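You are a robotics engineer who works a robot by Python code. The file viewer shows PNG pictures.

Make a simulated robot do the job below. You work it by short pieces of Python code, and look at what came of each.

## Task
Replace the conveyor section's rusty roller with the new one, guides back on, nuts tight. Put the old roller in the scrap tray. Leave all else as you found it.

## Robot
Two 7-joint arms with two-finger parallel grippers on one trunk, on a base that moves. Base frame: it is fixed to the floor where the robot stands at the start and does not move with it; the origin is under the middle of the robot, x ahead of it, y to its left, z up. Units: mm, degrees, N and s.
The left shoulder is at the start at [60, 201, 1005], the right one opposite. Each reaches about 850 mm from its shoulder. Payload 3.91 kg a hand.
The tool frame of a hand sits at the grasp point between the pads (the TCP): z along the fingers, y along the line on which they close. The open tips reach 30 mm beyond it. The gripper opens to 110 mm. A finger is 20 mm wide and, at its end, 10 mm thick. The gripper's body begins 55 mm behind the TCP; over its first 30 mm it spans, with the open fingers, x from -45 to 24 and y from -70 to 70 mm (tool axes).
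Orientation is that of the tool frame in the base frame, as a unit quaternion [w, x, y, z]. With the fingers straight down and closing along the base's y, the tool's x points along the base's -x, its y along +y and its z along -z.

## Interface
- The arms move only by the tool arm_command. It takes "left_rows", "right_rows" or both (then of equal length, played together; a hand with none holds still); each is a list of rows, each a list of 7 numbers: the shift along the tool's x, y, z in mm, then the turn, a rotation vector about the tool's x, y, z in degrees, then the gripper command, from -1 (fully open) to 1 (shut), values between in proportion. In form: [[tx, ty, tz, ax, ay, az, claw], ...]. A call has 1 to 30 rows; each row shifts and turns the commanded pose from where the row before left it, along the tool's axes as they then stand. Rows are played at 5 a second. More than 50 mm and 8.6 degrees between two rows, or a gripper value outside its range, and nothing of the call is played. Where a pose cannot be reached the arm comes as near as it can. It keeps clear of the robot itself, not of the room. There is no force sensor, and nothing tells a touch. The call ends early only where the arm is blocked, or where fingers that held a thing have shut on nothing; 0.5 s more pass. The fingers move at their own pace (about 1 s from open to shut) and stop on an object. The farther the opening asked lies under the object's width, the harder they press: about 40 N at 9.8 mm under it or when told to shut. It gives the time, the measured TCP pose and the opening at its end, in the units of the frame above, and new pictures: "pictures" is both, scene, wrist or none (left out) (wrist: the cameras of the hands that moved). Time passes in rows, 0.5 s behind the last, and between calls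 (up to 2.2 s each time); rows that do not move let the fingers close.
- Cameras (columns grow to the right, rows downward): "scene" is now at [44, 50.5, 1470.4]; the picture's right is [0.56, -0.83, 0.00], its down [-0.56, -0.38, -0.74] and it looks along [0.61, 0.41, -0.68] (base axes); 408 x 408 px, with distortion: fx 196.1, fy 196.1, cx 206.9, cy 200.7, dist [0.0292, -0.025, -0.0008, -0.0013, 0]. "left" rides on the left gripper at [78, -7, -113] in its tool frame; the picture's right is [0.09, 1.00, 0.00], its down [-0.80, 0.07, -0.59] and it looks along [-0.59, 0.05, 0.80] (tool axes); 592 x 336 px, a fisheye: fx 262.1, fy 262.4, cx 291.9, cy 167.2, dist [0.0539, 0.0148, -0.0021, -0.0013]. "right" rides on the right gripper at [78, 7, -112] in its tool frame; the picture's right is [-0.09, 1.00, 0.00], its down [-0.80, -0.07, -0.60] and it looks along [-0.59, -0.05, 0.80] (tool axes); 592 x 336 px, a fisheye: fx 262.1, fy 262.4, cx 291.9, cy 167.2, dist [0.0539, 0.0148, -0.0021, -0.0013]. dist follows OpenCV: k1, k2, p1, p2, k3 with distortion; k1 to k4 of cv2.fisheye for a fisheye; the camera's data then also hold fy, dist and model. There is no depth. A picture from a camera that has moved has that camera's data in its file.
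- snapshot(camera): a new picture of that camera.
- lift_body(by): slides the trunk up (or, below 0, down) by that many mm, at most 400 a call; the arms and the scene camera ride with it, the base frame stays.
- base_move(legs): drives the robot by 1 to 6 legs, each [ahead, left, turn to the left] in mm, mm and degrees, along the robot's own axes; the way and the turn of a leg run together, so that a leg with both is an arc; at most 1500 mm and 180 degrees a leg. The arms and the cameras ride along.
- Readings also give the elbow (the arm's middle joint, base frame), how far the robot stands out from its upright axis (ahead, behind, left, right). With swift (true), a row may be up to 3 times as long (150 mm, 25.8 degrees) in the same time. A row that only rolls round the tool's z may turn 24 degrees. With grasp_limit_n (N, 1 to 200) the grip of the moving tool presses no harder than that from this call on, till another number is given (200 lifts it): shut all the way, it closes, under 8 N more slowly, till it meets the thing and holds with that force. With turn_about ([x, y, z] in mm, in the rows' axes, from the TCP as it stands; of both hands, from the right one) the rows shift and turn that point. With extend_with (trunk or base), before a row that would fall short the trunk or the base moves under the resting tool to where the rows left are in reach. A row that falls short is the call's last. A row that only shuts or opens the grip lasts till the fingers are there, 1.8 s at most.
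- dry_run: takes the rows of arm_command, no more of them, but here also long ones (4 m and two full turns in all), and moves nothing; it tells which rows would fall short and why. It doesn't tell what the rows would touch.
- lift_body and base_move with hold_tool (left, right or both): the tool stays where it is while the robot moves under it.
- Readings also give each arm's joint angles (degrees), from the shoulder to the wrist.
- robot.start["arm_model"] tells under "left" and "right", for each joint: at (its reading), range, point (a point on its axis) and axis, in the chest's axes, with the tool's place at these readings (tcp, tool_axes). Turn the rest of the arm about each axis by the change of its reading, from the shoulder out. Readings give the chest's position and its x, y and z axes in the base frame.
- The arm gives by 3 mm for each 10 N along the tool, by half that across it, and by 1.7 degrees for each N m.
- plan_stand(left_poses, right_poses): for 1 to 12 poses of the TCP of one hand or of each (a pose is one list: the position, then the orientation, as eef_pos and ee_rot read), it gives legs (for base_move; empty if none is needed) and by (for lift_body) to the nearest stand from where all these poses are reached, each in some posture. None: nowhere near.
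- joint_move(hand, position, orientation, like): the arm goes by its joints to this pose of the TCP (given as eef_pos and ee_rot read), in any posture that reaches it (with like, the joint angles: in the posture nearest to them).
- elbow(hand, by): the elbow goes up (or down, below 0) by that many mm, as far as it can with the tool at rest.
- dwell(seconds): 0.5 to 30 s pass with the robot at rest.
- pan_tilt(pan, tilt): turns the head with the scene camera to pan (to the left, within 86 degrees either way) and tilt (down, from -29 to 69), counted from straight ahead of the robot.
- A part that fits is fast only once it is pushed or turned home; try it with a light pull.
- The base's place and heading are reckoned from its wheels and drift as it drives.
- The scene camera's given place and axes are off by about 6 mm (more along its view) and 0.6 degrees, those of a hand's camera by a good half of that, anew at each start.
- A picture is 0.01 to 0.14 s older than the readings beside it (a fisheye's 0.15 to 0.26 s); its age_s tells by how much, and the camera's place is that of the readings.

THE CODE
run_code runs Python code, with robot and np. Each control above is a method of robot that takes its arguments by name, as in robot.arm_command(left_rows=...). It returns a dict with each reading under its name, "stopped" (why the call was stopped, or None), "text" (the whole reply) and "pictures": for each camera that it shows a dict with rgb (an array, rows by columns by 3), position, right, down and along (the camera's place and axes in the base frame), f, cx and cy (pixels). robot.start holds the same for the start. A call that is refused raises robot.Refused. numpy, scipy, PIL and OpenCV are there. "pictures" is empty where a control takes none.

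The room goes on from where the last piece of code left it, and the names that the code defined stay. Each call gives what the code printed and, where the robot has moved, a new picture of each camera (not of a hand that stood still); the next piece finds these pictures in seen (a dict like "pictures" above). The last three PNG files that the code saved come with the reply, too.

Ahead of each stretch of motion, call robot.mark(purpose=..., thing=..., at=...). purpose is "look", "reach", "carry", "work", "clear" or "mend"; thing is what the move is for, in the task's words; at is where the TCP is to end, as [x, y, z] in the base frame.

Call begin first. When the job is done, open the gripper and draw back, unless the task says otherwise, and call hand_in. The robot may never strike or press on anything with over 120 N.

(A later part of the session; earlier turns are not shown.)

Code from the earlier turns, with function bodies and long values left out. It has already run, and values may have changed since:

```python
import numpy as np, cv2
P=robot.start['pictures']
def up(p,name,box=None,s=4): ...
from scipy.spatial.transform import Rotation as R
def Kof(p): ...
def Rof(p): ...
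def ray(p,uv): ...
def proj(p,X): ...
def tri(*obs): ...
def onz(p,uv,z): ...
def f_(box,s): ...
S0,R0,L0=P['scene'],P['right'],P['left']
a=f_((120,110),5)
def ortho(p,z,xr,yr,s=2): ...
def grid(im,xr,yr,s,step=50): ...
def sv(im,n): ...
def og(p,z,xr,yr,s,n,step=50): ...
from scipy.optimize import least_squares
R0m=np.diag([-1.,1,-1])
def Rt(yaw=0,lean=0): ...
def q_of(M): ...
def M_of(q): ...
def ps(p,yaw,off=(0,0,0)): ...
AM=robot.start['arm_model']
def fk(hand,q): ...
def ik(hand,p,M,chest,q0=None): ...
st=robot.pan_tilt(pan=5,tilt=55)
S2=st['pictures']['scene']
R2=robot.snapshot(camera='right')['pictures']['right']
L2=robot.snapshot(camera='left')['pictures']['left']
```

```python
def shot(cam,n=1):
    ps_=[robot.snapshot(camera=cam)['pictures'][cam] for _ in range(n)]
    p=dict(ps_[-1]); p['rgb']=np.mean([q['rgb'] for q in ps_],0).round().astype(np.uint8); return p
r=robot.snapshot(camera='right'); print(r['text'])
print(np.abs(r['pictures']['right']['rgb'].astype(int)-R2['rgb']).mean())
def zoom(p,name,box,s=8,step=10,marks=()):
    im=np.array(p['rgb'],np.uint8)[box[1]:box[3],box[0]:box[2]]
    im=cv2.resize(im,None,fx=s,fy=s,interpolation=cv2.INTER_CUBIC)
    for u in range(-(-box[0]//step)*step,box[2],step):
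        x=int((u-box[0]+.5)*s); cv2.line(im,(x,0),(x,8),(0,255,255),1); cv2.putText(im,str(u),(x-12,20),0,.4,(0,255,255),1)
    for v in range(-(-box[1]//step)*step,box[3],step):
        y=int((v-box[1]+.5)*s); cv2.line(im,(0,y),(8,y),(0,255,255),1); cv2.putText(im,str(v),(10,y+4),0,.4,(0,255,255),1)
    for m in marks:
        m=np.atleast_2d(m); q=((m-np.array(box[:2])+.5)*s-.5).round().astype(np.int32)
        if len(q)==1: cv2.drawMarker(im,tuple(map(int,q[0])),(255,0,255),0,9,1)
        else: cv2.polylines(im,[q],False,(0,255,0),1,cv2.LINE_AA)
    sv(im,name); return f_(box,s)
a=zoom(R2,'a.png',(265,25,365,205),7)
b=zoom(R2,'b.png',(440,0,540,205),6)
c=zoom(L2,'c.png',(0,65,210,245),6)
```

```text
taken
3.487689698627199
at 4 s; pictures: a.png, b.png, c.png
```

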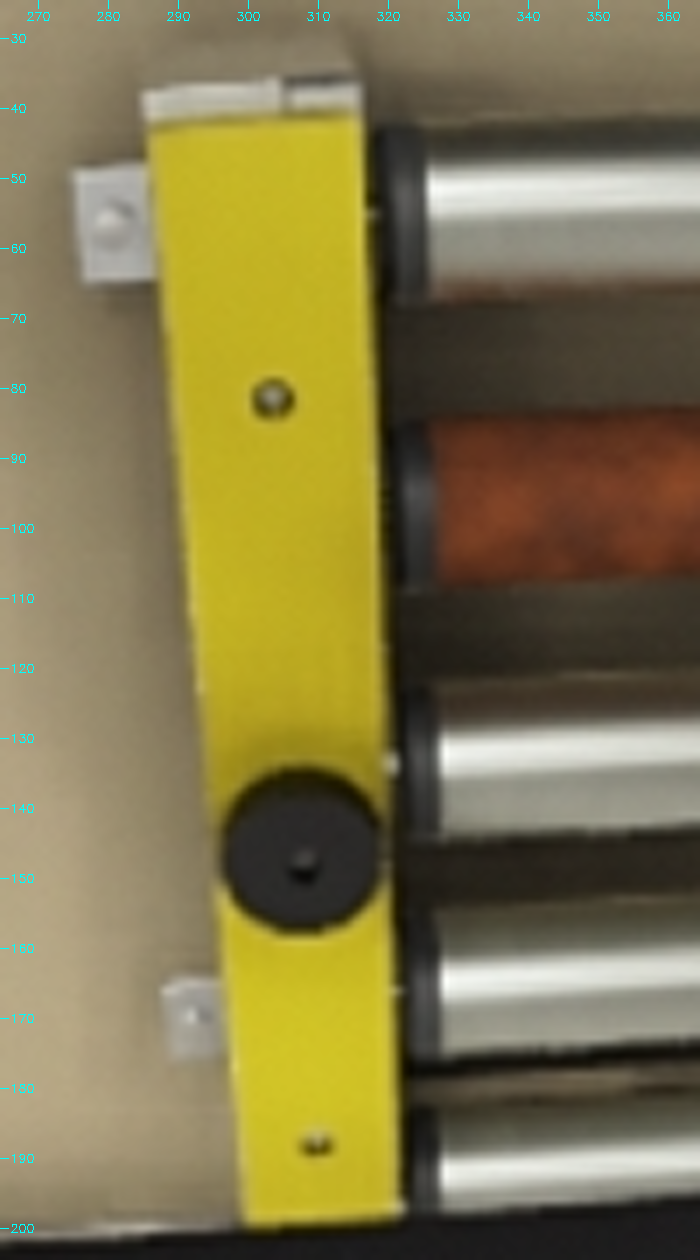

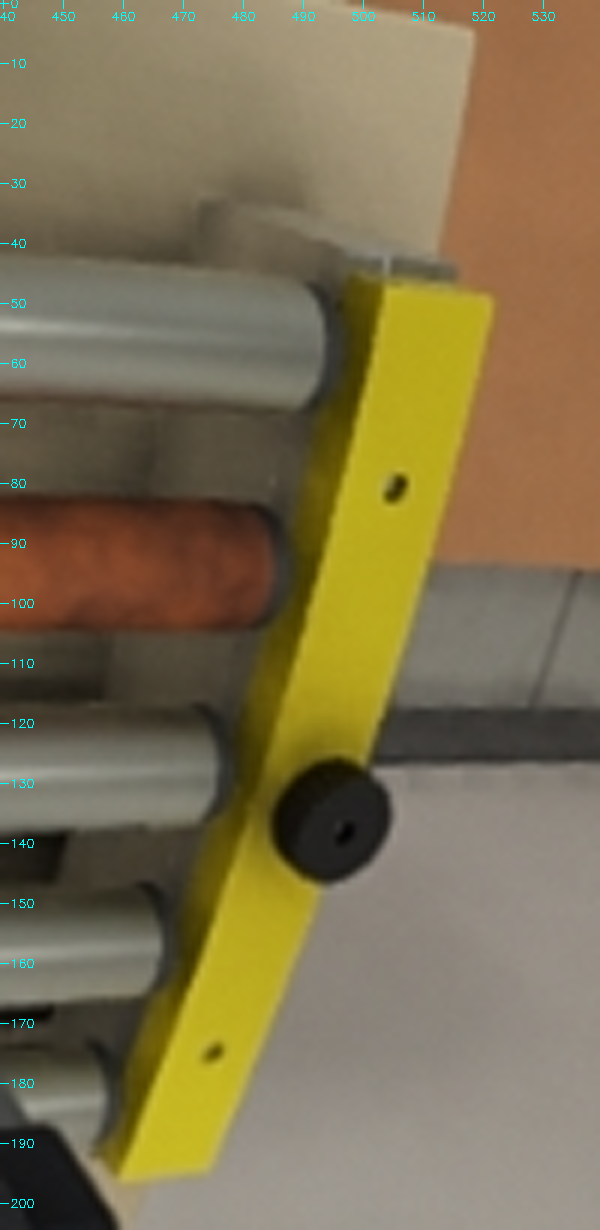

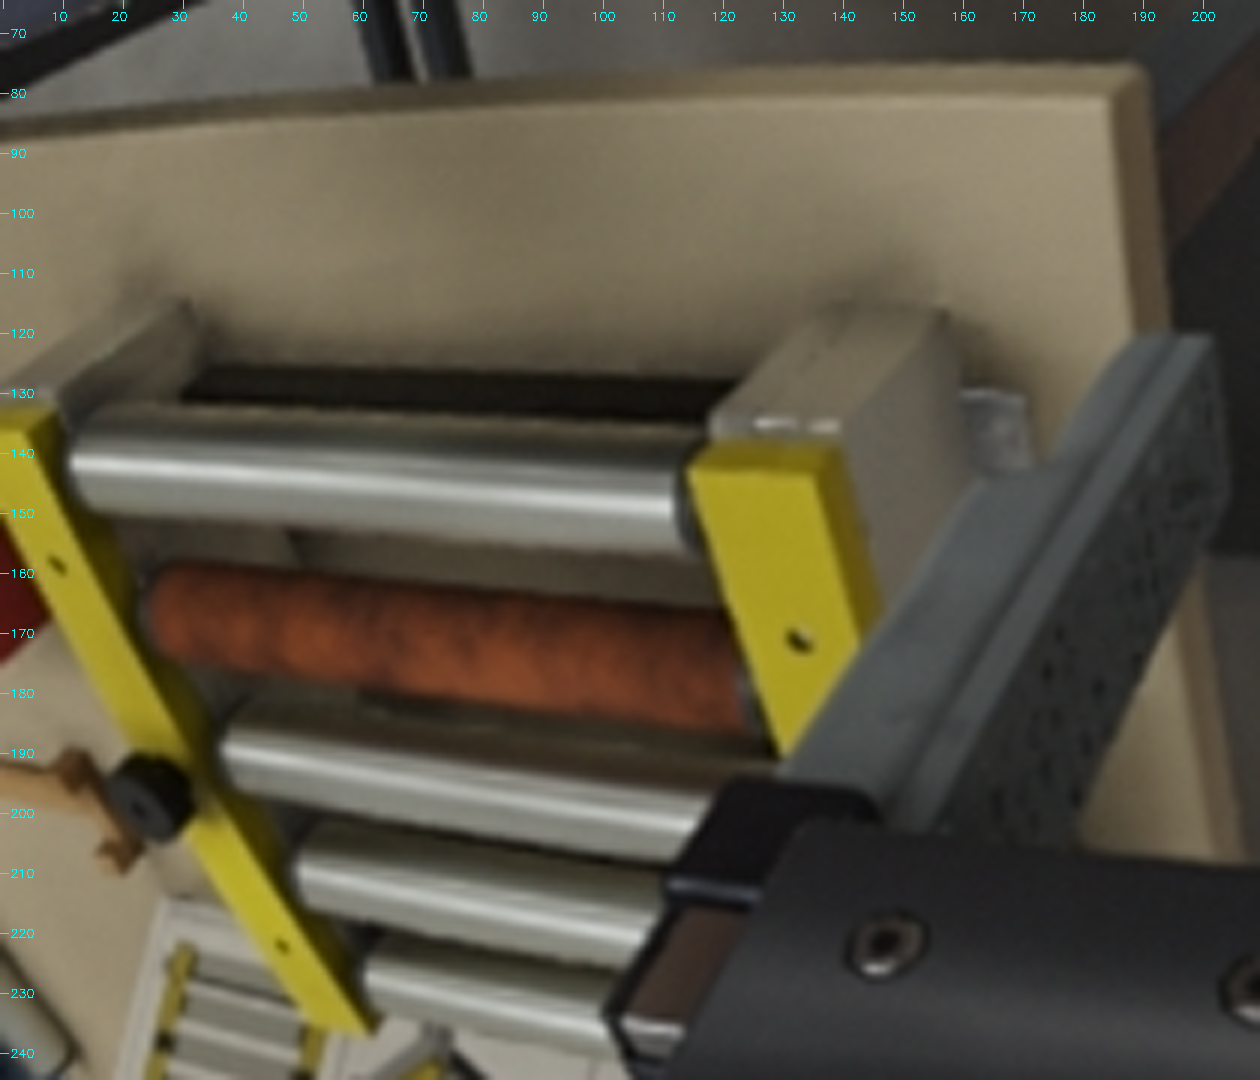

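```python
s=f_((0,0),3)
F={}
F['pinRf']=[(R2,a(272,399)),(L2,c(57,566)),(S2,s(583,690))]
F['pinRb']=[(R2,a(316,1143)),(L2,c(282,946))]
F['pinLf']=[(R2,b(395,488)),(L2,c(800,639)),(S2,s(318,668))]
F['pinLb']=[(R2,b(213,1052)),(S2,s(370,548))]
F['nutR']=[(R2,a(304,867)),(L2,c(139,809)),(S2,s(591,618))]
F['nutL']=[(R2,b(343,831)),(S2,s(339,597))]
F['tabFL']=[(R2,b(475,32)),(L2,c(1110,97)),(S2,s(249,785))]
F['gLfo']=[(R2,b(494,297)),(L2,c(812,472)),(S2,s(284,710))]
F['gLfi']=[(R2,b(386,289)),(L2,c(690,470)),(S2,s(319,712))]
F['gRfi']=[(R2,a(361,120)),(L2,c(24,430)),(S2,s(561,735))]
F['gRbi']=[(L2,c(362,1033)),(R2,a(402,1260))]
F['footLi']=[(R2,b(200,205)),(L2,c(825,308))]
for k,v in F.items(): print(k,tri(*v),tri(*v[:2]))
for z in (868,872):
  print(z,[onz(R2,a(*q),z) for q in ((150,128),(361,120),(243,1222),(400,1218))])
print([onz(R2,a(*q),884) for q in ((222,862),(383,858),(303,933))])
```

```text
pinRf (array([480.3, 360.1, 891.8]), [2.7, 1.4, 2.1]) (array([481.2, 357.9, 890.4]), [1.5, 1.5])
pinRb (array([646.6, 358.6, 888.9]), [2.0, 2.0]) (array([646.6, 358.6, 888.9]), [2.0, 2.0])
pinLf (array([479.3, 644.1, 889.8]), [4.1, 1.3, 4.1]) (array([480.6, 641.4, 887.8]), [1.4, 1.4])
pinLb (array([672.9, 671.9, 856.3]), [1.4, 1.4]) (array([672.9, 671.9, 856.3]), [1.4, 1.4])
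nutR (array([561.6, 361. , 908.8]), [3.0, 2.2, 2.8]) (array([563.8, 358.5, 907.6]), [1.7, 1.7])
nutL (array([579.4, 668.9, 877.7]), [0.6, 0.6]) (array([579.4, 668.9, 877.7]), [0.6, 0.6])
tabFL (array([372.6, 710.3, 813.7]), [3.3, 1.5, 4.0]) (array([374.1, 708.3, 811.5]), [0.6, 0.6])
gLfo (array([431.2, 660.6, 889.4]), [3.8, 2.1, 4.3]) (array([433.2, 657.9, 887.8]), [1.2, 1.2])
gLfi (array([433. , 626.4, 888.5]), [2.6, 2.3, 3.3]) (array([434.8, 624.5, 887.8]), [1.3, 1.3])
gRfi (array([432.6, 376.2, 889.8]), [2.2, 2.0, 3.7]) (array([434.5, 374.5, 889.7]), [0.5, 0.5])
gRbi (array([684.6, 377.6, 890.7]), [3.9, 3.9]) (array([684.6, 377.6, 890.7]), [3.9, 3.9])
footLi (array([430.4, 622.4, 815.2]), [1.1, 1.1]) (array([430.4, 622.4, 815.2]), [1.1, 1.1])
868 [array([436.6, 340.4, 868. ]), array([437.7, 376. , 868. ]), array([685.8, 340.2, 868. ]), array([687.6, 377.9, 868. ])]
872 [array([435.9, 340.5, 872. ]), array([437. , 375.7, 872. ]), array([682. , 340.4, 872. ]), array([683.8, 377.5, 872. ])]
[array([574.4, 342.6, 884. ]), array([575.8, 374.2, 884. ]), array([592.4, 357.7, 884. ])]
at 4 s; pictures: none, as the robot has not moved
```

```python
CMD={h:[np.array(st[h+'_eef_pos']),M_of(st[h+'_ee_rot']),110.] for h in ('left','right')}
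YAW={'left':0.5,'right':0.5}
LOG=[]
def gcmd(w): return float(np.clip(1-w/55.,-1,1))
def ease(n,ramp=None):
    ramp=ramp or max(1.,min(3.,n/2.5))
    i=np.arange(n)+.5; v=np.minimum(1,np.minimum(i,n-i)/ramp); return np.cumsum(v)/v.sum()
def smooth_path(pts,r):
    pts=[np.array(p,float) for p in pts]; out=[pts[0]]
    for i in range(1,len(pts)-1):
        a_,b_,c_=pts[i-1:i+2]; la,lc=np.linalg.norm(a_-b_),np.linalg.norm(c_-b_)
        ri=r[i-1] if hasattr(r,'__len__') else r
        ra,rc=ri if hasattr(ri,'__len__') else (ri,ri)
        A=b_+(a_-b_)*min(ra/la,.5 if i>1 else 1);C=b_+(c_-b_)*min(rc/lc,.5 if i<len(pts)-2 else 1)
        for t in np.linspace(0,1,12): out.append((1-t)**2*A+2*t*(1-t)*b_+t*t*C)
    out.append(pts[-1]); out=np.array(out); L=np.r_[0,np.cumsum(np.linalg.norm(np.diff(out,axis=0),axis=1)+1e-9)]
    return out,L/L[-1]
def seg(start,pts,n,yaw=None,w=None,r=40,ywin=(0,1),wwin=(0,.6),ramp=None):
    # start: hand name or (pos,yaw,w); returns list of (pos,yaw,w)
    p0,y0,w0=(CMD[start][0],YAW[start],CMD[start][2]) if isinstance(start,str) else start
    yaw=y0 if yaw is None else yaw; w=w0 if w is None else w
    path,L=smooth_path([p0]+list(pts if len(pts) else [p0]),r); out=[]
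    for s_ in ease(n,ramp):
        p=np.array([np.interp(s_,L,path[:,k]) for k in range(3)])
        out.append((p,y0+(yaw-y0)*np.clip((s_-ywin[0])/(ywin[1]-ywin[0]),0,1),w0+(w-w0)*np.clip((s_-wwin[0])/max(wwin[1]-wwin[0],1e-9),0,1)))
    return out
def torows(h,tr):
    p,M,_=CMD[h]; rows=[]; sts=[]
    for e in tr:
        q,y,w=e[:3]; N=e[3] if len(e)>3 else Rt(y)
        rows.append([*map(float,M.T@(q-p)),*map(float,np.degrees(R.from_matrix(M.T@N).as_rotvec())),gcmd(w)]); p,M=np.array(q,float),N; sts.append((p,M,w,y))
    return rows,sts
def yawof(M): return np.degrees(np.arctan2(-M[0,1],M[1,1]))
def rep(r,hs=('left','right')):
    print('t',r['t'],'stopped',r['stopped'],'chest',r.get('chest position'))
    for h in hs:
        M=M_of(r[h+'_ee_rot']); p=np.array(r[h+'_eef_pos'])
        print(' ',h,p,'err',(p-CMD[h][0]).round(1),'yaw %.1f'%YAW[h],'roterr',np.degrees(R.from_matrix(M@CMD[h][1].T).as_rotvec()).round(2),'w',r[h+'_width'],'q',r[h+'_joint angles'])
def run(left=None,right=None,dry=False,pictures='wrist',**kw):
    global st
    args={};S={}
    for h,tr in (('left',left),('right',right)):
        if tr is not None: args[h+'_rows'],S[h]=torows(h,tr)
    if dry:
        for k,v in args.items():
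            v=np.array(v); print(k,len(v),'max step',np.linalg.norm(v[:,:3],axis=1).max().round(1),np.linalg.norm(v[:,3:6],axis=1).max().round(1))
        print(robot.dry_run(**args)['text']); return
    if pictures: kw['pictures']=pictures
    st=robot.arm_command(**args,**kw)
    for h in S: CMD[h]=list(S[h][-1][:3]); YAW[h]=S[h][-1][3]
    rep(st,tuple(S)); LOG.append(st)
    if st['stopped']: print(st['text'])
    return st
def view(h,n=3):
    p=shot(h,n); p['tp']=np.array(st[h+'_eef_pos']); p['tM']=M_of(st[h+'_ee_rot']); p['w']=st[h+'_width']; p['hand']=h; p['cmd']=(CMD[h][0].copy(),CMD[h][1].copy()); return p
R2=view('right');L2=view('left')
tl=seg('left',[(563,641.5,1010),(563,641.5,960)],21,yaw=-150,w=55,r=[(150,45)],ramp=2.5)
tr=seg('right',[(563,358.5,1020),(563,358.5,960)],21,yaw=-110,w=55,r=[(90,55)],ramp=2.5)
run(tl,tr,dry=True)
```

```text
left_rows 21 max step 18.3 8.1
right_rows 21 max step 8.8 5.9
every row is in reach
at 4 s; pictures: scene
```

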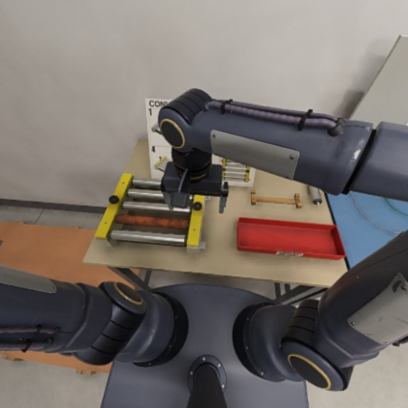

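```python
robot.mark(purpose='reach',thing='nuts',at=[563,358.5,923])
run(tl,tr)
R3=view('right');L3=view('left');S3=shot('scene',3)
a=zoom(R3,'a.png',(200,40,400,215),6); b=zoom(L3,'b.png',(200,40,400,215),6)
```

```text
t 9.2 stopped None chest [161.3, 287.3, 1004.7]
  left [562.9 639.5 958.6] err [-0.1 -2.  -1.4] yaw -150.0 roterr [ 0.    0.   -0.09] w 53.9 q [28.2, 12.6, 17.0, 102.5, -26.2, 63.6, -150.9]
  right [563.8 355.7 960.7] err [ 0.8 -2.8  0.7] yaw -110.0 roterr [-0.19 -0.13  0.05] w 54.0 q [-55.8, 41.7, -20.7, 89.5, -2.4, 63.2, 150.3]
at 9 s; pictures: scene, right, left, a.png, b.png
```

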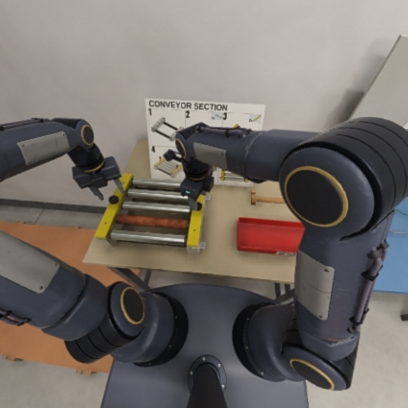

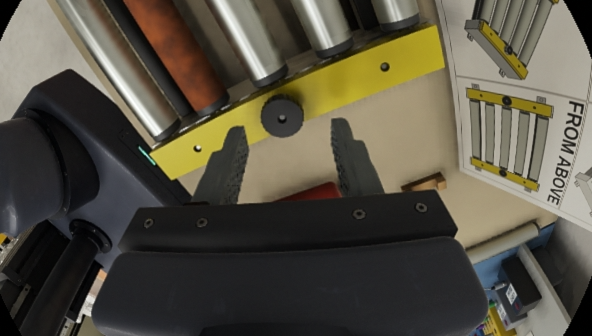

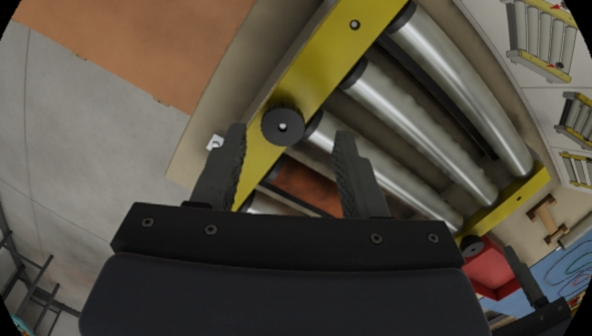

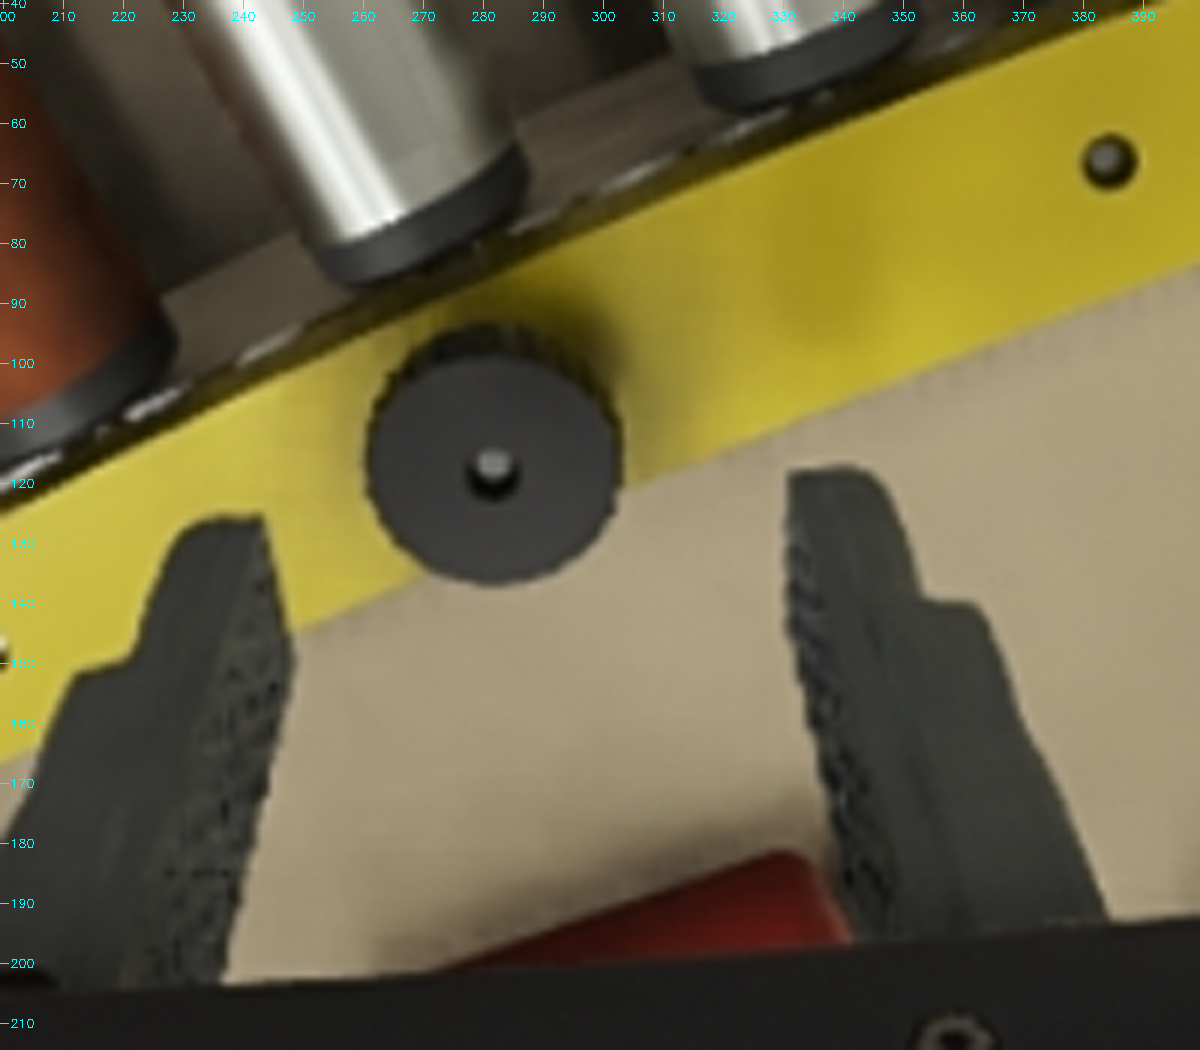

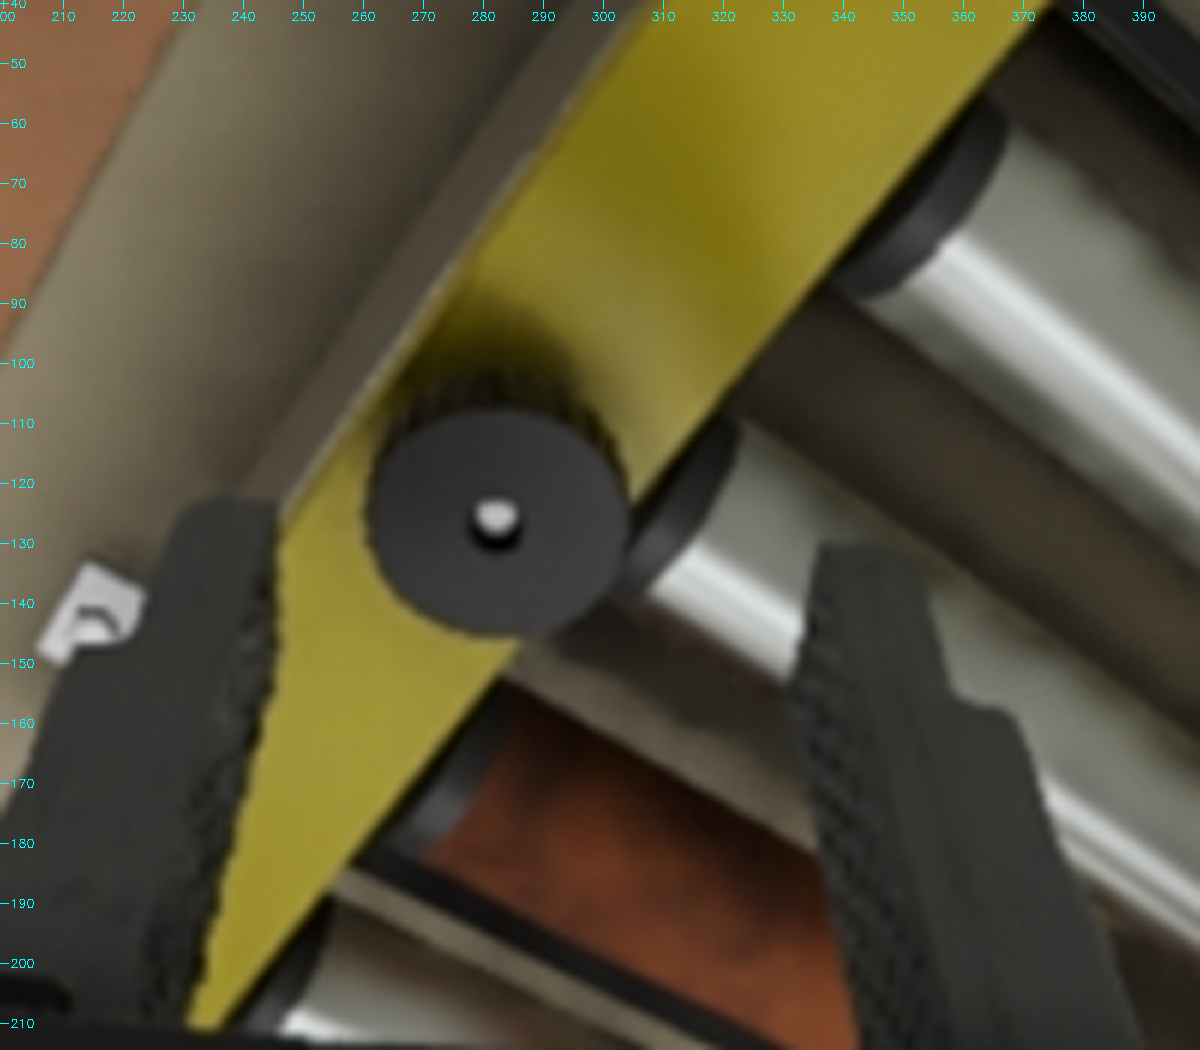

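```python
aR3,bL3=a,b
def mosaic(items,name,h=10,s=12,cols=5):
    tiles=[]
    for lab,p,uv in items:
        M=np.array([[1/s,0,uv[0]-h],[0,1/s,uv[1]-h]],float)
        t=cv2.warpAffine(np.array(p['rgb'],np.uint8),M,(2*h*s+1,2*h*s+1),flags=cv2.INTER_CUBIC|cv2.WARP_INVERSE_MAP)
        t=(255*(t/255.)**.75).astype(np.uint8)
        cv2.drawMarker(t,(h*s,h*s),(255,0,255),0,2*s,1); cv2.putText(t,'%s %.1f,%.1f'%(lab,*uv),(3,14),0,.45,(0,255,255),1); tiles.append(t)
    while len(tiles)%cols: tiles.append(np.zeros_like(tiles[0]))
    sv(np.vstack([np.hstack(tiles[i:i+cols]) for i in range(0,len(tiles),cols)]),name)
V={'R2':R2,'L2':L2,'R3':R3,'L3':L3}
O={}
for k,v in F.items():
    for p,uv in v:
        if p['model']=='fisheye': O[('R2' if p['position'][1]<500 else 'L2',k)]=uv
del O[('R2','gRbi')]; del O[('R2','footLi')]; del O[('L2','footLi')]
O.update({('R3','nutR'):aR3(494,474),('R3','pinRb'):aR3(1109,161),('R3','pinRf'):(197,148.5),('R3','gRbo'):(444,67),('R3','gRbi'):(437,27),('R3','gRfo'):(171,180),('R3','gRfi'):(151,152),
 ('L3','nutL'):bL3(497,526),('L3','pinLb'):(354.5,24.5),('L3','pinRb'):(518,198),('L3','nutR'):(474,248),('L3','tabFL'):(165,175),('L3','gRbo'):(551,179),('L3','gRbi'):(545,167),('R2','gRfo'):(286,42.8),
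 ('R3','f-'):aR3(264,515),('R3','f+'):aR3(789,470),('L3','f-'):bL3(280,500),('L3','f+'):bL3(818,542),
 ('R2','f-'):(203.5,130),('R2','f+'):(374,116),('L2','f-'):(201.5,120.5),('L2','f+'):(378,134.5),
 ('R3','fb-'):aR3(295,662),('R3','fb+'):aR3(786,618),('L3','fb-'):bL3(279,645),('L3','fb+'):bL3(790,692),
 ('R2','fb-'):(210,153),('R2','fb+'):(373,139),('L2','fb-'):(204,144),('L2','fb+'):(371,159)})
mosaic([(v+k,V[v],uv) for (v,k),uv in O.items() if k[0]!='f'],'a.png',cols=6,h=9,s=11)
mosaic([(v+k,V[v],uv) for (v,k),uv in O.items() if k[0]=='f'],'b.png',cols=4,h=12)
```

```text
at 9 s; pictures: a.png, b.png
```

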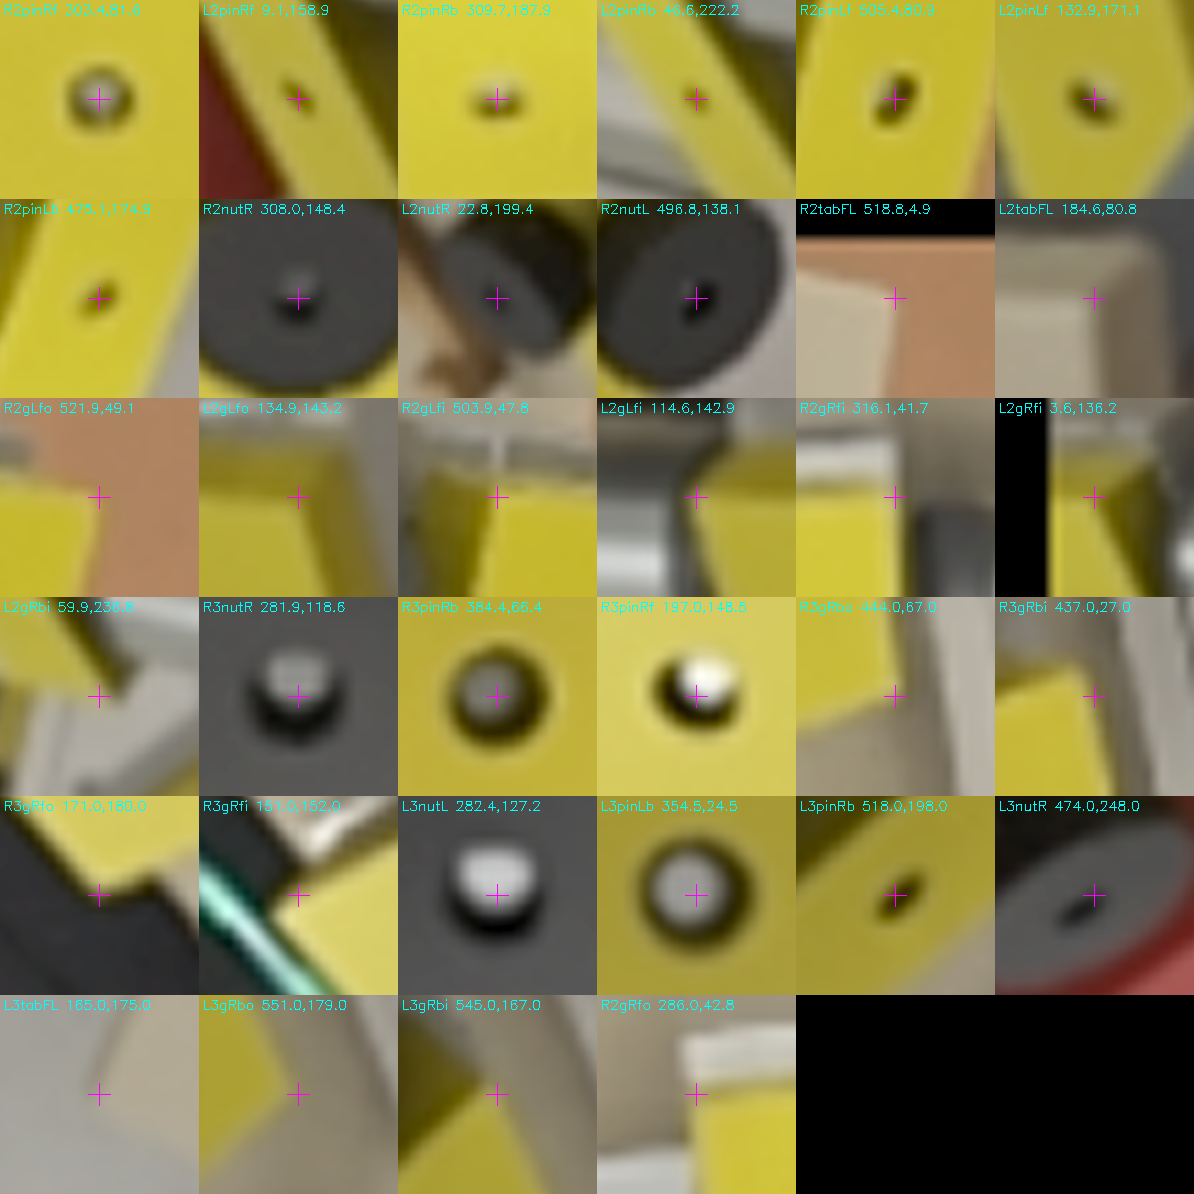

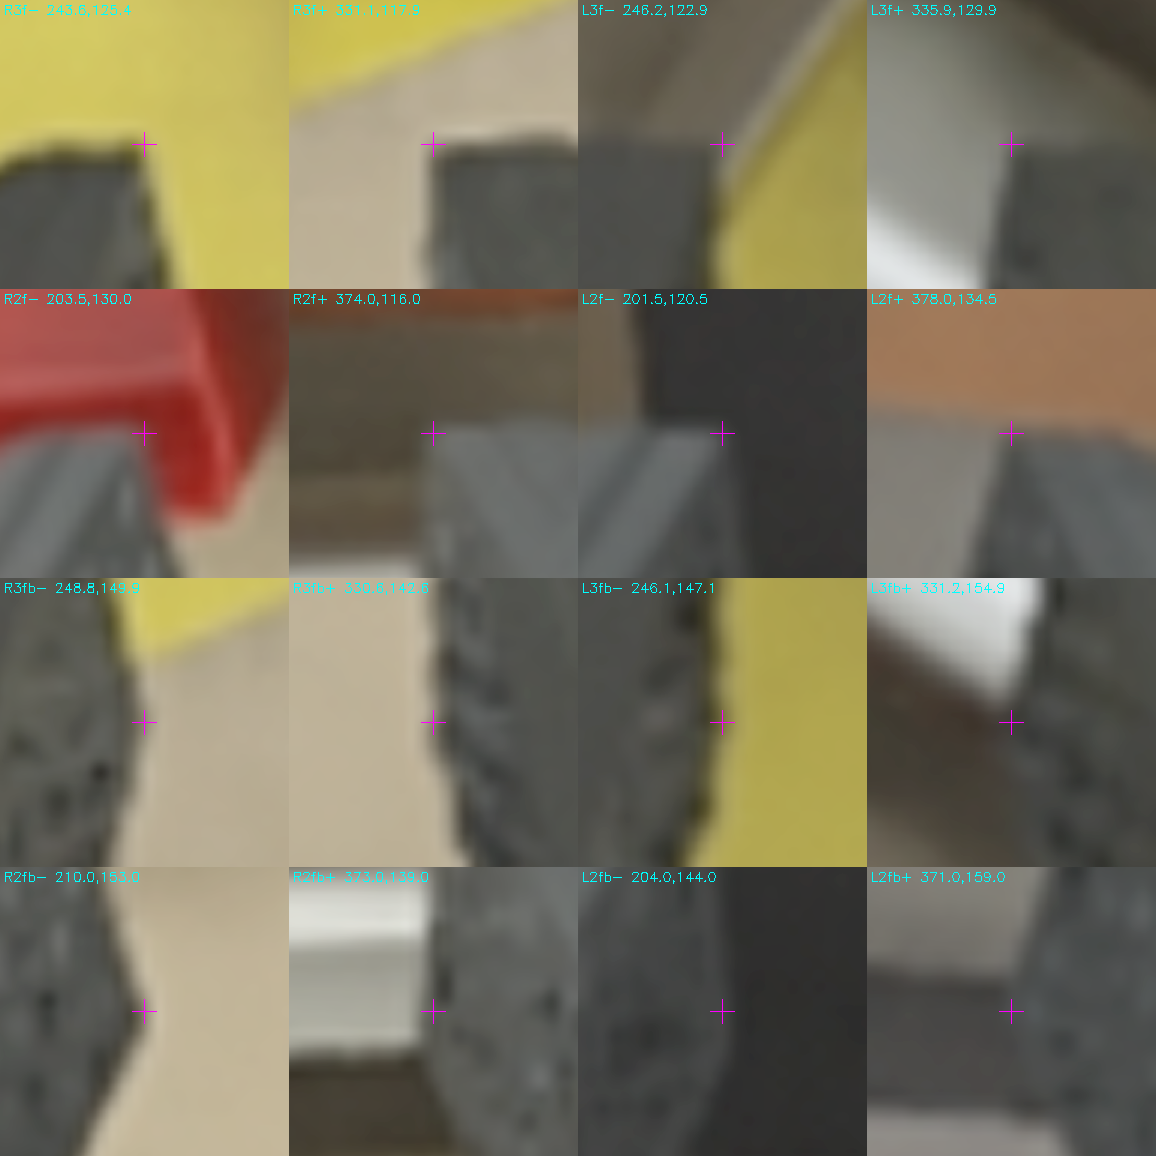

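```python
O.update({('R3','gRbi'):(435.8,24.0),('R3','gRbo'):(444.5,67.1),('R3','pinRf'):(197.2,148.1),('L3','nutR'):(472.7,249.6),('L3','tabFL'):(163.9,176.0),('L3','gRbo'):(550.3,179),('L3','gRbi'):(544.2,166.2),('L3','pinRb'):(518.4,198.3),('R3','gRfo'):(171.5,180.3),('R2','f-'):(202.9,129.3),('R2','f+'):(373.7,115.6),('R2','fb-'):(210.3,154),('R2','fb+'):(372.3,140),('L2','fb-'):(204.6,145),('L2','fb+'):(370.7,159)})
del O[('R3','gRfi')]; del O[('R3','gRfo')]
for k,p in V.items(): print(k,(p['tM'].T@(p['position']-p['tp'])).round(2),np.degrees(R.from_matrix(p['tM'].T@Rof(p)).as_rotvec()).round(2))
NOM={h:(np.mean([p['tM'].T@(p['position']-p['tp']) for p in V.values() if p['hand']==h],0),R.from_matrix([p['tM'].T@Rof(p) for p in V.values() if p['hand']==h]).mean().as_matrix()) for h in ('left','right')}
CAL={'left':np.zeros(6),'right':np.zeros(6)}
def mk(p,pos,M):
    q=dict(p); q['position']=pos; q['right'],q['down'],q['along']=M.T; return q
def tcam(p,cal=None):
    d=(cal or CAL)[p['hand']]; t,M=NOM[p['hand']]; return mk(p,t+d[:3],R.from_rotvec(np.radians(d[3:])).as_matrix()@M)
def cc(p,cal=None,dv=np.zeros(6)):
    q=tcam(p,cal); T=R.from_rotvec(np.radians(dv[3:])).as_matrix()@p['tM']; return mk(p,p['tp']+dv[:3]+T@q['position'],T@Rof(q))
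X={}
def BA(verbose=True,sp=.4,sr=.1):
    global CAL,X,DV,FG
    names=sorted({k for v,k in O if k[0]!='f' and sum(kk==k for _,kk in O)>1}); vs=list(V)
    x0=np.r_[np.zeros(12),[9,30,0],np.zeros(6*len(vs)),np.concatenate([tri(*[(V[v],uv) for (v,kk),uv in O.items() if kk==k])[0] for k in names])]
    def unpack(x): return {'left':x[:6],'right':x[6:12]},x[12:15],dict(zip(vs,x[15:15+6*len(vs)].reshape(-1,6))),dict(zip(names,x[15+6*len(vs):].reshape(-1,3)))
    def res(x,out=False):
        cal,fg,dv,XX=unpack(x); r=[];lab=[]
        for v in vs:
            ks=[k for (vv,k) in O if vv==v and k in XX]
            if ks:
                e=np.atleast_2d(proj(cc(V[v],cal,dv[v]),[XX[k] for k in ks]))-[O[(v,k)] for k in ks]; r+=list(e/.35); lab+=[(v,k,ee.round(1)) for k,ee in zip(ks,e)]
            ks=[k for (vv,k) in O if vv==v and k[0]=='f']
            if ks:
                e=np.atleast_2d(proj(tcam(V[v],cal),[[-fg[0] if 'b' in k else fg[0],(V[v]['w']/2+fg[2])*(1 if k[-1]=='+' else -1),fg[1]] for k in ks]))-[O[(v,k)] for k in ks]
                r+=[ee/[.4,1.5 if 'b' in k else .5] for k,ee in zip(ks,e)]; lab+=[(v,k,ee.round(1)) for k,ee in zip(ks,e)]
        if out: return lab
        return np.r_[np.ravel(r),x[:12]/np.tile([2.5,2.5,2.5,.3,.3,.3],2),(fg-[9,30,0])/[2,1,.7],np.concatenate([d/[sp,sp,sp,sr,sr,sr] for d in dv.values()])]
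    s_=least_squares(res,x0,loss='soft_l1',f_scale=2); CAL,FG,DV,X=unpack(s_.x)
    sd=np.sqrt(np.diag(np.linalg.inv(s_.jac.T@s_.jac))); _,_,_,SD=unpack(sd)
    print('cal',{k:v.round(2) for k,v in CAL.items()},'sd',sd[:12].round(2),'fg',FG.round(2))
    if verbose:
        for v in vs: print(v,DV[v].round(2))
    for k in names: print(k,X[k].round(1),SD[k].round(1))
    print([l for l in res(s_.x,True) if np.abs(l[2]).max()>.7])
BA()
```

```text
R2 [  78.46    6.46 -111.46] [-27.56 -30.13  91.51]
L2 [  78.57   -6.84 -110.59] [-29.29 -26.94  81.94]
R3 [  76.58    3.96 -111.86] [-27.6  -30.01  91.52]
L3 [  79.17   -8.68 -112.4 ] [-29.45 -26.96  81.66]
cal {'left': array([ 4.26,  1.6 , -0.45, -0.06,  0.03,  0.05]), 'right': array([ 4.99,  5.43, -6.3 ,  0.29,  0.01,  0.19])} sd [0.58 0.32 1.11 0.1  0.16 0.09 0.67 0.53 1.14 0.15 0.18 0.11] fg [ 9.3  30.75  0.77]
R2 [ 0.11 -0.35  0.1  -0.06 -0.01  0.01]
L2 [-0.03 -0.19  0.11 -0.05 -0.02 -0.07]
R3 [-0.2   0.37 -0.25  0.01  0.01 -0.03]
L3 [ 0.12  0.17  0.04 -0.03 -0.04  0.02]
gLfi [430.4 627.1 891.5] [0.5 0.6 1.3]
gLfo [428.9 660.2 891.6] [0.5 0.6 1.3]
gRbi [689.5 376.9 892.2] [0.6 0.7 1.4]
gRbo [689.8 342.2 891.7] [0.7 0.8 1.5]
gRfi [430.5 376.8 892. ] [0.5 0.5 1.4]
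nutL [558.9 643.3 909.1] [0.5 0.5 1.4]
nutR [560.1 359.8 910.2] [0.4 0.5 1.3]
pinLb [641.8 643.6 891.7] [0.5 0.6 1.7]
pinLf [476.3 643.7 891.5] [0.6 0.6 1.4]
pinRb [642.8 359.8 892. ] [0.5 0.6 1.4]
pinRf [477.2 359.7 892.7] [0.5 0.5 1.3]
tabFL [369.7 710.1 816. ] [0.6 0.5 1.4]
[('R2', 'fb-', array([-0.3, -1.1])), ('L2', 'gRbi', array([1.2, 0.7])), ('L2', 'fb-', array([0. , 0.9])), ('L2', 'fb+', array([ 0.2, -0.9])), ('L3', 'fb-', array([0.2, 1.5]))]
at 9 s; pictures: none, as the robot has not moved
```

```python
def fkw(r,h):
    p,M,_=fk(h,r[h+'_joint angles']); C=np.array(r['chest axes']).T
    return np.array(r['chest position'])+C@p, C@M
st2={'left_joint angles':[57.2,-4.2,-7.2,90.9,-9.4,75.3,-63.4],'right_joint angles':[-49.7,23.6,5.9,92.7,-13.7,80.9,59.8],'chest position':[160.6,287.4,1004.7],'chest axes':[[1.0,0.0093,-0.0008],[-0.0093,1.0,-0.0011],[0.0008,0.0012,1.0]]}
for k,r in (('R2',st2),('R3',st),('L2',st2),('L3',st)):
    p=V[k];h=p['hand']; t=np.array([78,7,-112.]) if h=='right' else np.array([78,-7,-113.])
    print(k,'cmd',p['cmd'][0].round(1),'read',p['tp'],'cam',(p['position']-p['tM']@t).round(1),'fk',fkw(r,h)[0].round(1))
for h in ('left','right'):
    p=P[h]; M=M_of(robot.start[h+'_ee_rot']); print(h,M.T@(p['position']-robot.start[h+'_eef_pos']))
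    print(st['pictures'][h]['position'],seen[h]['position'],V[h[0].upper()+'3']['position'])
print(st['text'])
```

```text
R2 cmd [ 461.9  346.4 1077.1] read [ 461.9  346.4 1077.1] cam [ 461.4  345.9 1076.6] fk [ 462.1  344.4 1076.9]
R3 cmd [563.  358.5 960. ] read [563.8 355.7 960.7] cam [560.5 355.4 960.6] fk [562.1 355.  961.1]
L2 cmd [ 336.1  856.1 1044.3] read [ 336.1  856.1 1044.3] cam [ 335.5  856.3 1041.9] fk [ 335.4  855.2 1044.1]
L3 cmd [563.  641.5 960. ] read [562.9 639.5 958.6] cam [563.1 641.5 958. ] fk [562.1 638.7 959.2]
left [  79.08881882   -5.78117764 -111.48881882]
[ 627.2  686.5 1071. ] [ 627.2  686.5 1071. ] [ 627.2  686.5 1071. ]
right [  78.            7.35353939 -111.63030708]
[ 593.4  426.7 1072.4] [ 593.4  426.7 1072.4] [ 593.4  426.7 1072.4]
t: 9.2
left_eef_pos: [562.9, 639.5, 958.6]
left_ee_rot: [0.0, 0.966, 0.258, 0.0]
left_width: 53.9
left_joint angles: [28.2, 12.6, 17.0, 102.5, -26.2, 63.6, -150.9]
left_elbow: [282.8, 631.5, 1304.0]
right_eef_pos: [563.8, 355.7, 960.7]
right_ee_rot: [0.002, 0.819, 0.574, 0.0]
right_width: 54.0
right_joint angles: [-55.8, 41.7, -20.7, 89.5, -2.4, 63.2, 150.3]
right_elbow: [346.9, 176.3, 1305.8]
left joints allow a turn about the tool's z of: [20.0, -330.0]
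right joints allow a turn about the tool's z of: [70.0, -360.0]
trunk travel left (down, up): [-449.0, 141.0]
robot x, y, heading: [158.4, 285.0, 0.5]
stands out: [497.0, 287.0, 418.0, 297.0]
chest position: [161.3, 287.3, 1004.7]
chest axes: [[1.0, 0.0093, -0.0015], [-0.0093, 1.0, -0.001], [0.0015, 0.001, 1.0]]
head pan, tilt: [5.1, 55.1]
at 9 s; pictures: none, as the robot has not moved
```

```python
def best(r,h):
    p,M=fkw(r,h); return .7*(p+[.4,1.1,-.2])+.3*np.array(r[h+'_eef_pos']), R.from_matrix([M,M_of(r[h+'_ee_rot'])]).mean().as_matrix()
st2.update({'left_eef_pos':[336.1,856.1,1044.3],'left_ee_rot':[0,-.005,1,-.001],'right_eef_pos':[461.9,346.4,1077.1],'right_ee_rot':[-.001,-.005,1,-.001]})
for k,r in (('R2',st2),('R3',st),('L2',st2),('L3',st)): V[k]['tp'],V[k]['tM']=best(r,V[k]['hand'])
def view(h,n=3):
    p=shot(h,n); p['tp'],p['tM']=best(st,h); p['w']=st[h+'_width']; p['hand']=h; p['cmd']=(CMD[h][0].copy(),CMD[h][1].copy()); p['st']=st; return p
def rep(r,hs=('left','right')):
    print('t',r['t'],'stopped',r['stopped'],'chest',r.get('chest position'))
    for h in hs:
        p,M=best(r,h)
        print(' ',h,p.round(1),'err',(p-CMD[h][0]).round(1),'rd',(np.array(r[h+'_eef_pos'])-CMD[h][0]).round(1),'yaw %.1f'%YAW[h],'roterr',np.degrees(R.from_matrix(M@CMD[h][1].T).as_rotvec()).round(2),'w',r[h+'_width'],'q',r[h+'_joint angles'])
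BA()
for k,n in (('R3','nutR'),('L3','nutL')):
    p=V[k]; print(k,p['tp'].round(1),'nut',onz(cc(p),O[(k,n)],X[n][2]),'tool',(p['tM'].T@(onz(cc(p),O[(k,n)],X[n][2])-p['tp'])).round(1))
print('dia',np.linalg.norm(onz(cc(R3),aR3(365,470),910)-onz(cc(R3),aR3(624,468),910)))
up(S3,'a.png',(140,92,272,192),9)
up(R3,'b.png',(440,0,592,230),5)
```

```text
cal {'left': array([ 4.47,  1.76, -0.38, -0.02, -0.05,  0.08]), 'right': array([ 4.8 ,  4.95, -6.41,  0.18,  0.1 ,  0.06])} sd [0.58 0.32 1.11 0.1  0.16 0.09 0.67 0.51 1.14 0.15 0.18 0.11] fg [ 9.31 30.74  0.76]
R2 [-0.04 -0.16  0.03 -0.05  0.01  0.04]
L2 [ 0.02 -0.2   0.15 -0.06 -0.02 -0.07]
R3 [-0.04  0.16 -0.27  0.    0.01 -0.02]
L3 [ 0.07  0.2   0.08 -0.04 -0.03  0.01]
gLfi [430.1 627.4 891.8] [0.5 0.6 1.3]
gLfo [428.5 660.6 892. ] [0.5 0.6 1.3]
gRbi [688.9 377.4 892.6] [0.6 0.6 1.4]
gRbo [689.3 342.7 892.1] [0.7 0.8 1.5]
gRfi [430.5 376.9 892.1] [0.5 0.5 1.4]
nutL [558.6 643.6 909.6] [0.5 0.5 1.4]
nutR [559.6 360.1 910.7] [0.4 0.5 1.3]
pinLb [641.4 643.8 892.2] [0.4 0.6 1.6]
pinLf [476.  644.  891.8] [0.6 0.6 1.4]
pinRb [642.2 360.2 892.3] [0.5 0.6 1.4]
pinRf [477.  359.9 893. ] [0.5 0.4 1.3]
tabFL [369.3 710.4 816.8] [0.6 0.5 1.4]
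[('R2', 'fb-', array([-0.4, -1.1])), ('L2', 'gRbi', array([1.2, 0.6])), ('L2', 'fb-', array([0.1, 0.9])), ('L2', 'fb+', array([ 0.2, -0.9])), ('R3', 'fb+', array([0.5, 0.8])), ('L3', 'fb-', array([0.2, 1.5]))]
R3 [562.9 356.  960.8] nut [559.5 359.6 910.7] tool [ 2.2 -4.6 50.1]
L3 [562.6 639.7 958.9] nut [558.5 643.4 909.6] tool [-1.8 -5.3 49.3]
dia 30.64718584144396
at 9 s; pictures: a.png, b.png
```

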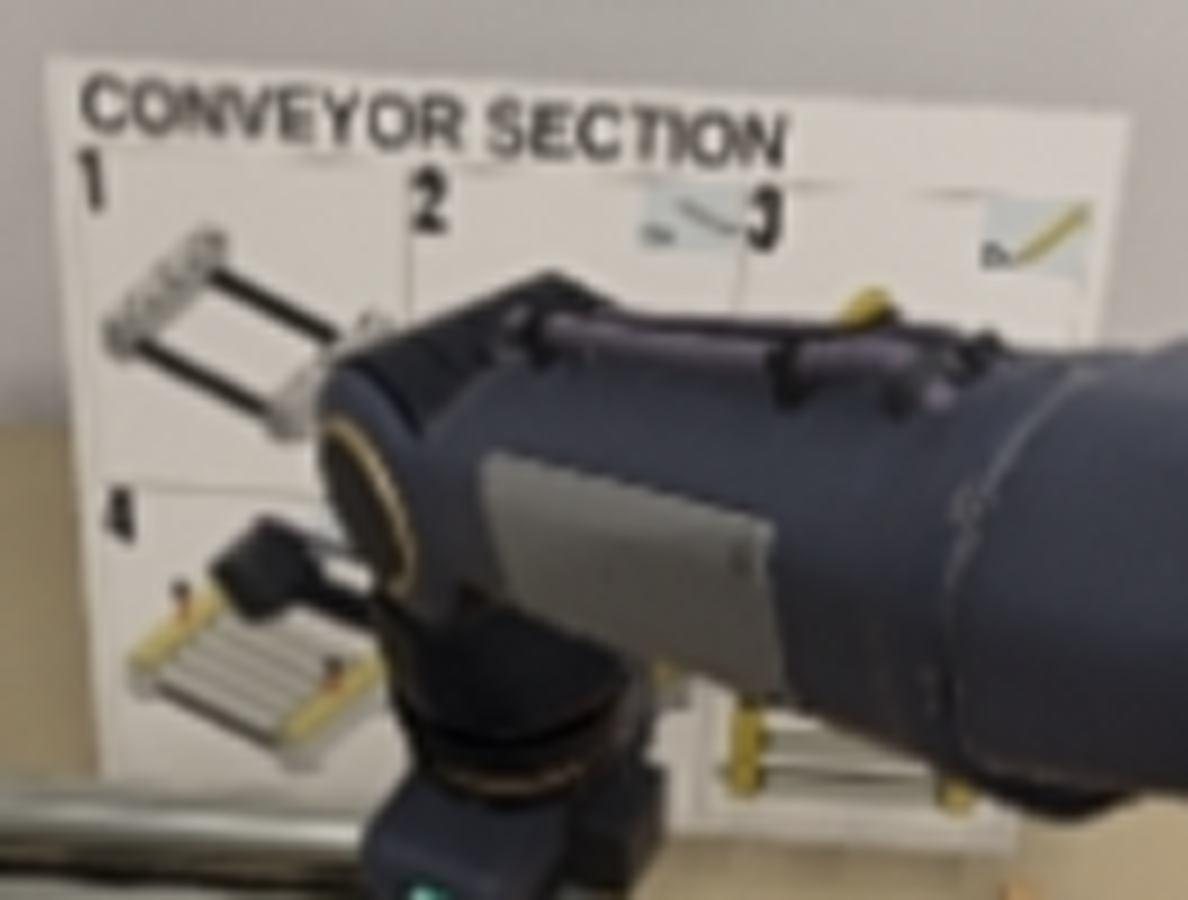

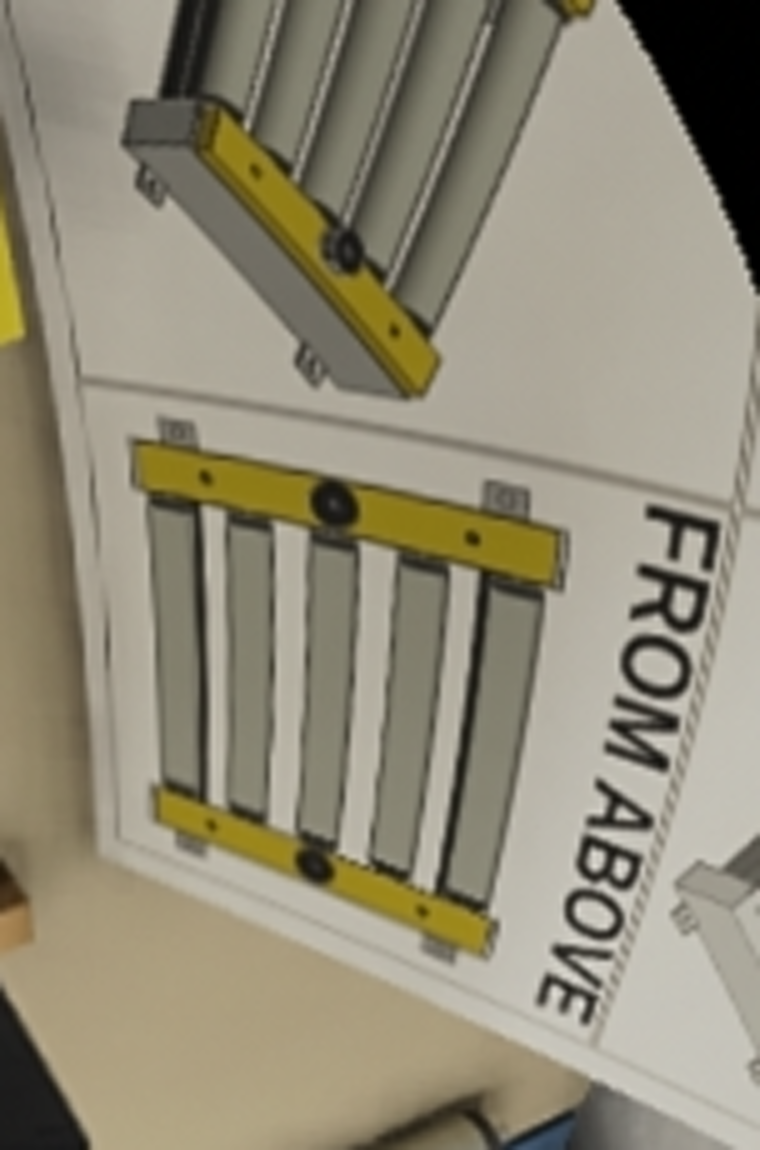

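```python
def anchor(*hs):
    for h in hs: CMD[h][0]=best(st,h)[0]
anchor('left','right')
NL=np.array([558.5,643.5,926.3]);NR=np.array([559.5,359.7,927.])
robot.mark(purpose='reach',thing='nuts',at=list(NR))
run(seg('left',[NL+[0,0,18],NL],4,w=46,r=10),seg('right',[NR+[0,0,18],NR],4,w=46,r=10))
R4=view('right');L4=view('left')
def circ(c_,r,n=40): t=np.linspace(0,2*np.pi,n); return np.array(c_)+np.c_[r*np.cos(t),r*np.sin(t),0*t]
def nutmarks(p,z): return [proj(tcam(p),circ((0,0,z),15)),proj(tcam(p),(0,0,z))]
a=zoom(R4,'a.png',(225,100,355,210),8,marks=nutmarks(R4,16.3)); b=zoom(L4,'b.png',(225,100,355,210),8,marks=nutmarks(L4,16.7))
```

```text
t 10.5 stopped None chest [161.3, 288.0, 1005.2]
  left [557.9 644.9 927.3] err [-0.6  1.4  1. ] rd [-0.9  1.1  0. ] yaw -150.0 roterr [-0.02  0.04 -0.02] w 46.1 q [29.5, 14.8, 15.7, 105.5, -27.8, 58.1, -150.5]
  right [558.3 361.7 925.9] err [-1.2  2.  -1.1] rd [-0.8  2.8 -1.3] yaw -110.0 roterr [-0.16 -0.14  0.09] w 46.0 q [-55.4, 44.8, -20.3, 92.2, -1.8, 57.7, 150.6]
at 11 s; pictures: scene, right, left, a.png, b.png
```

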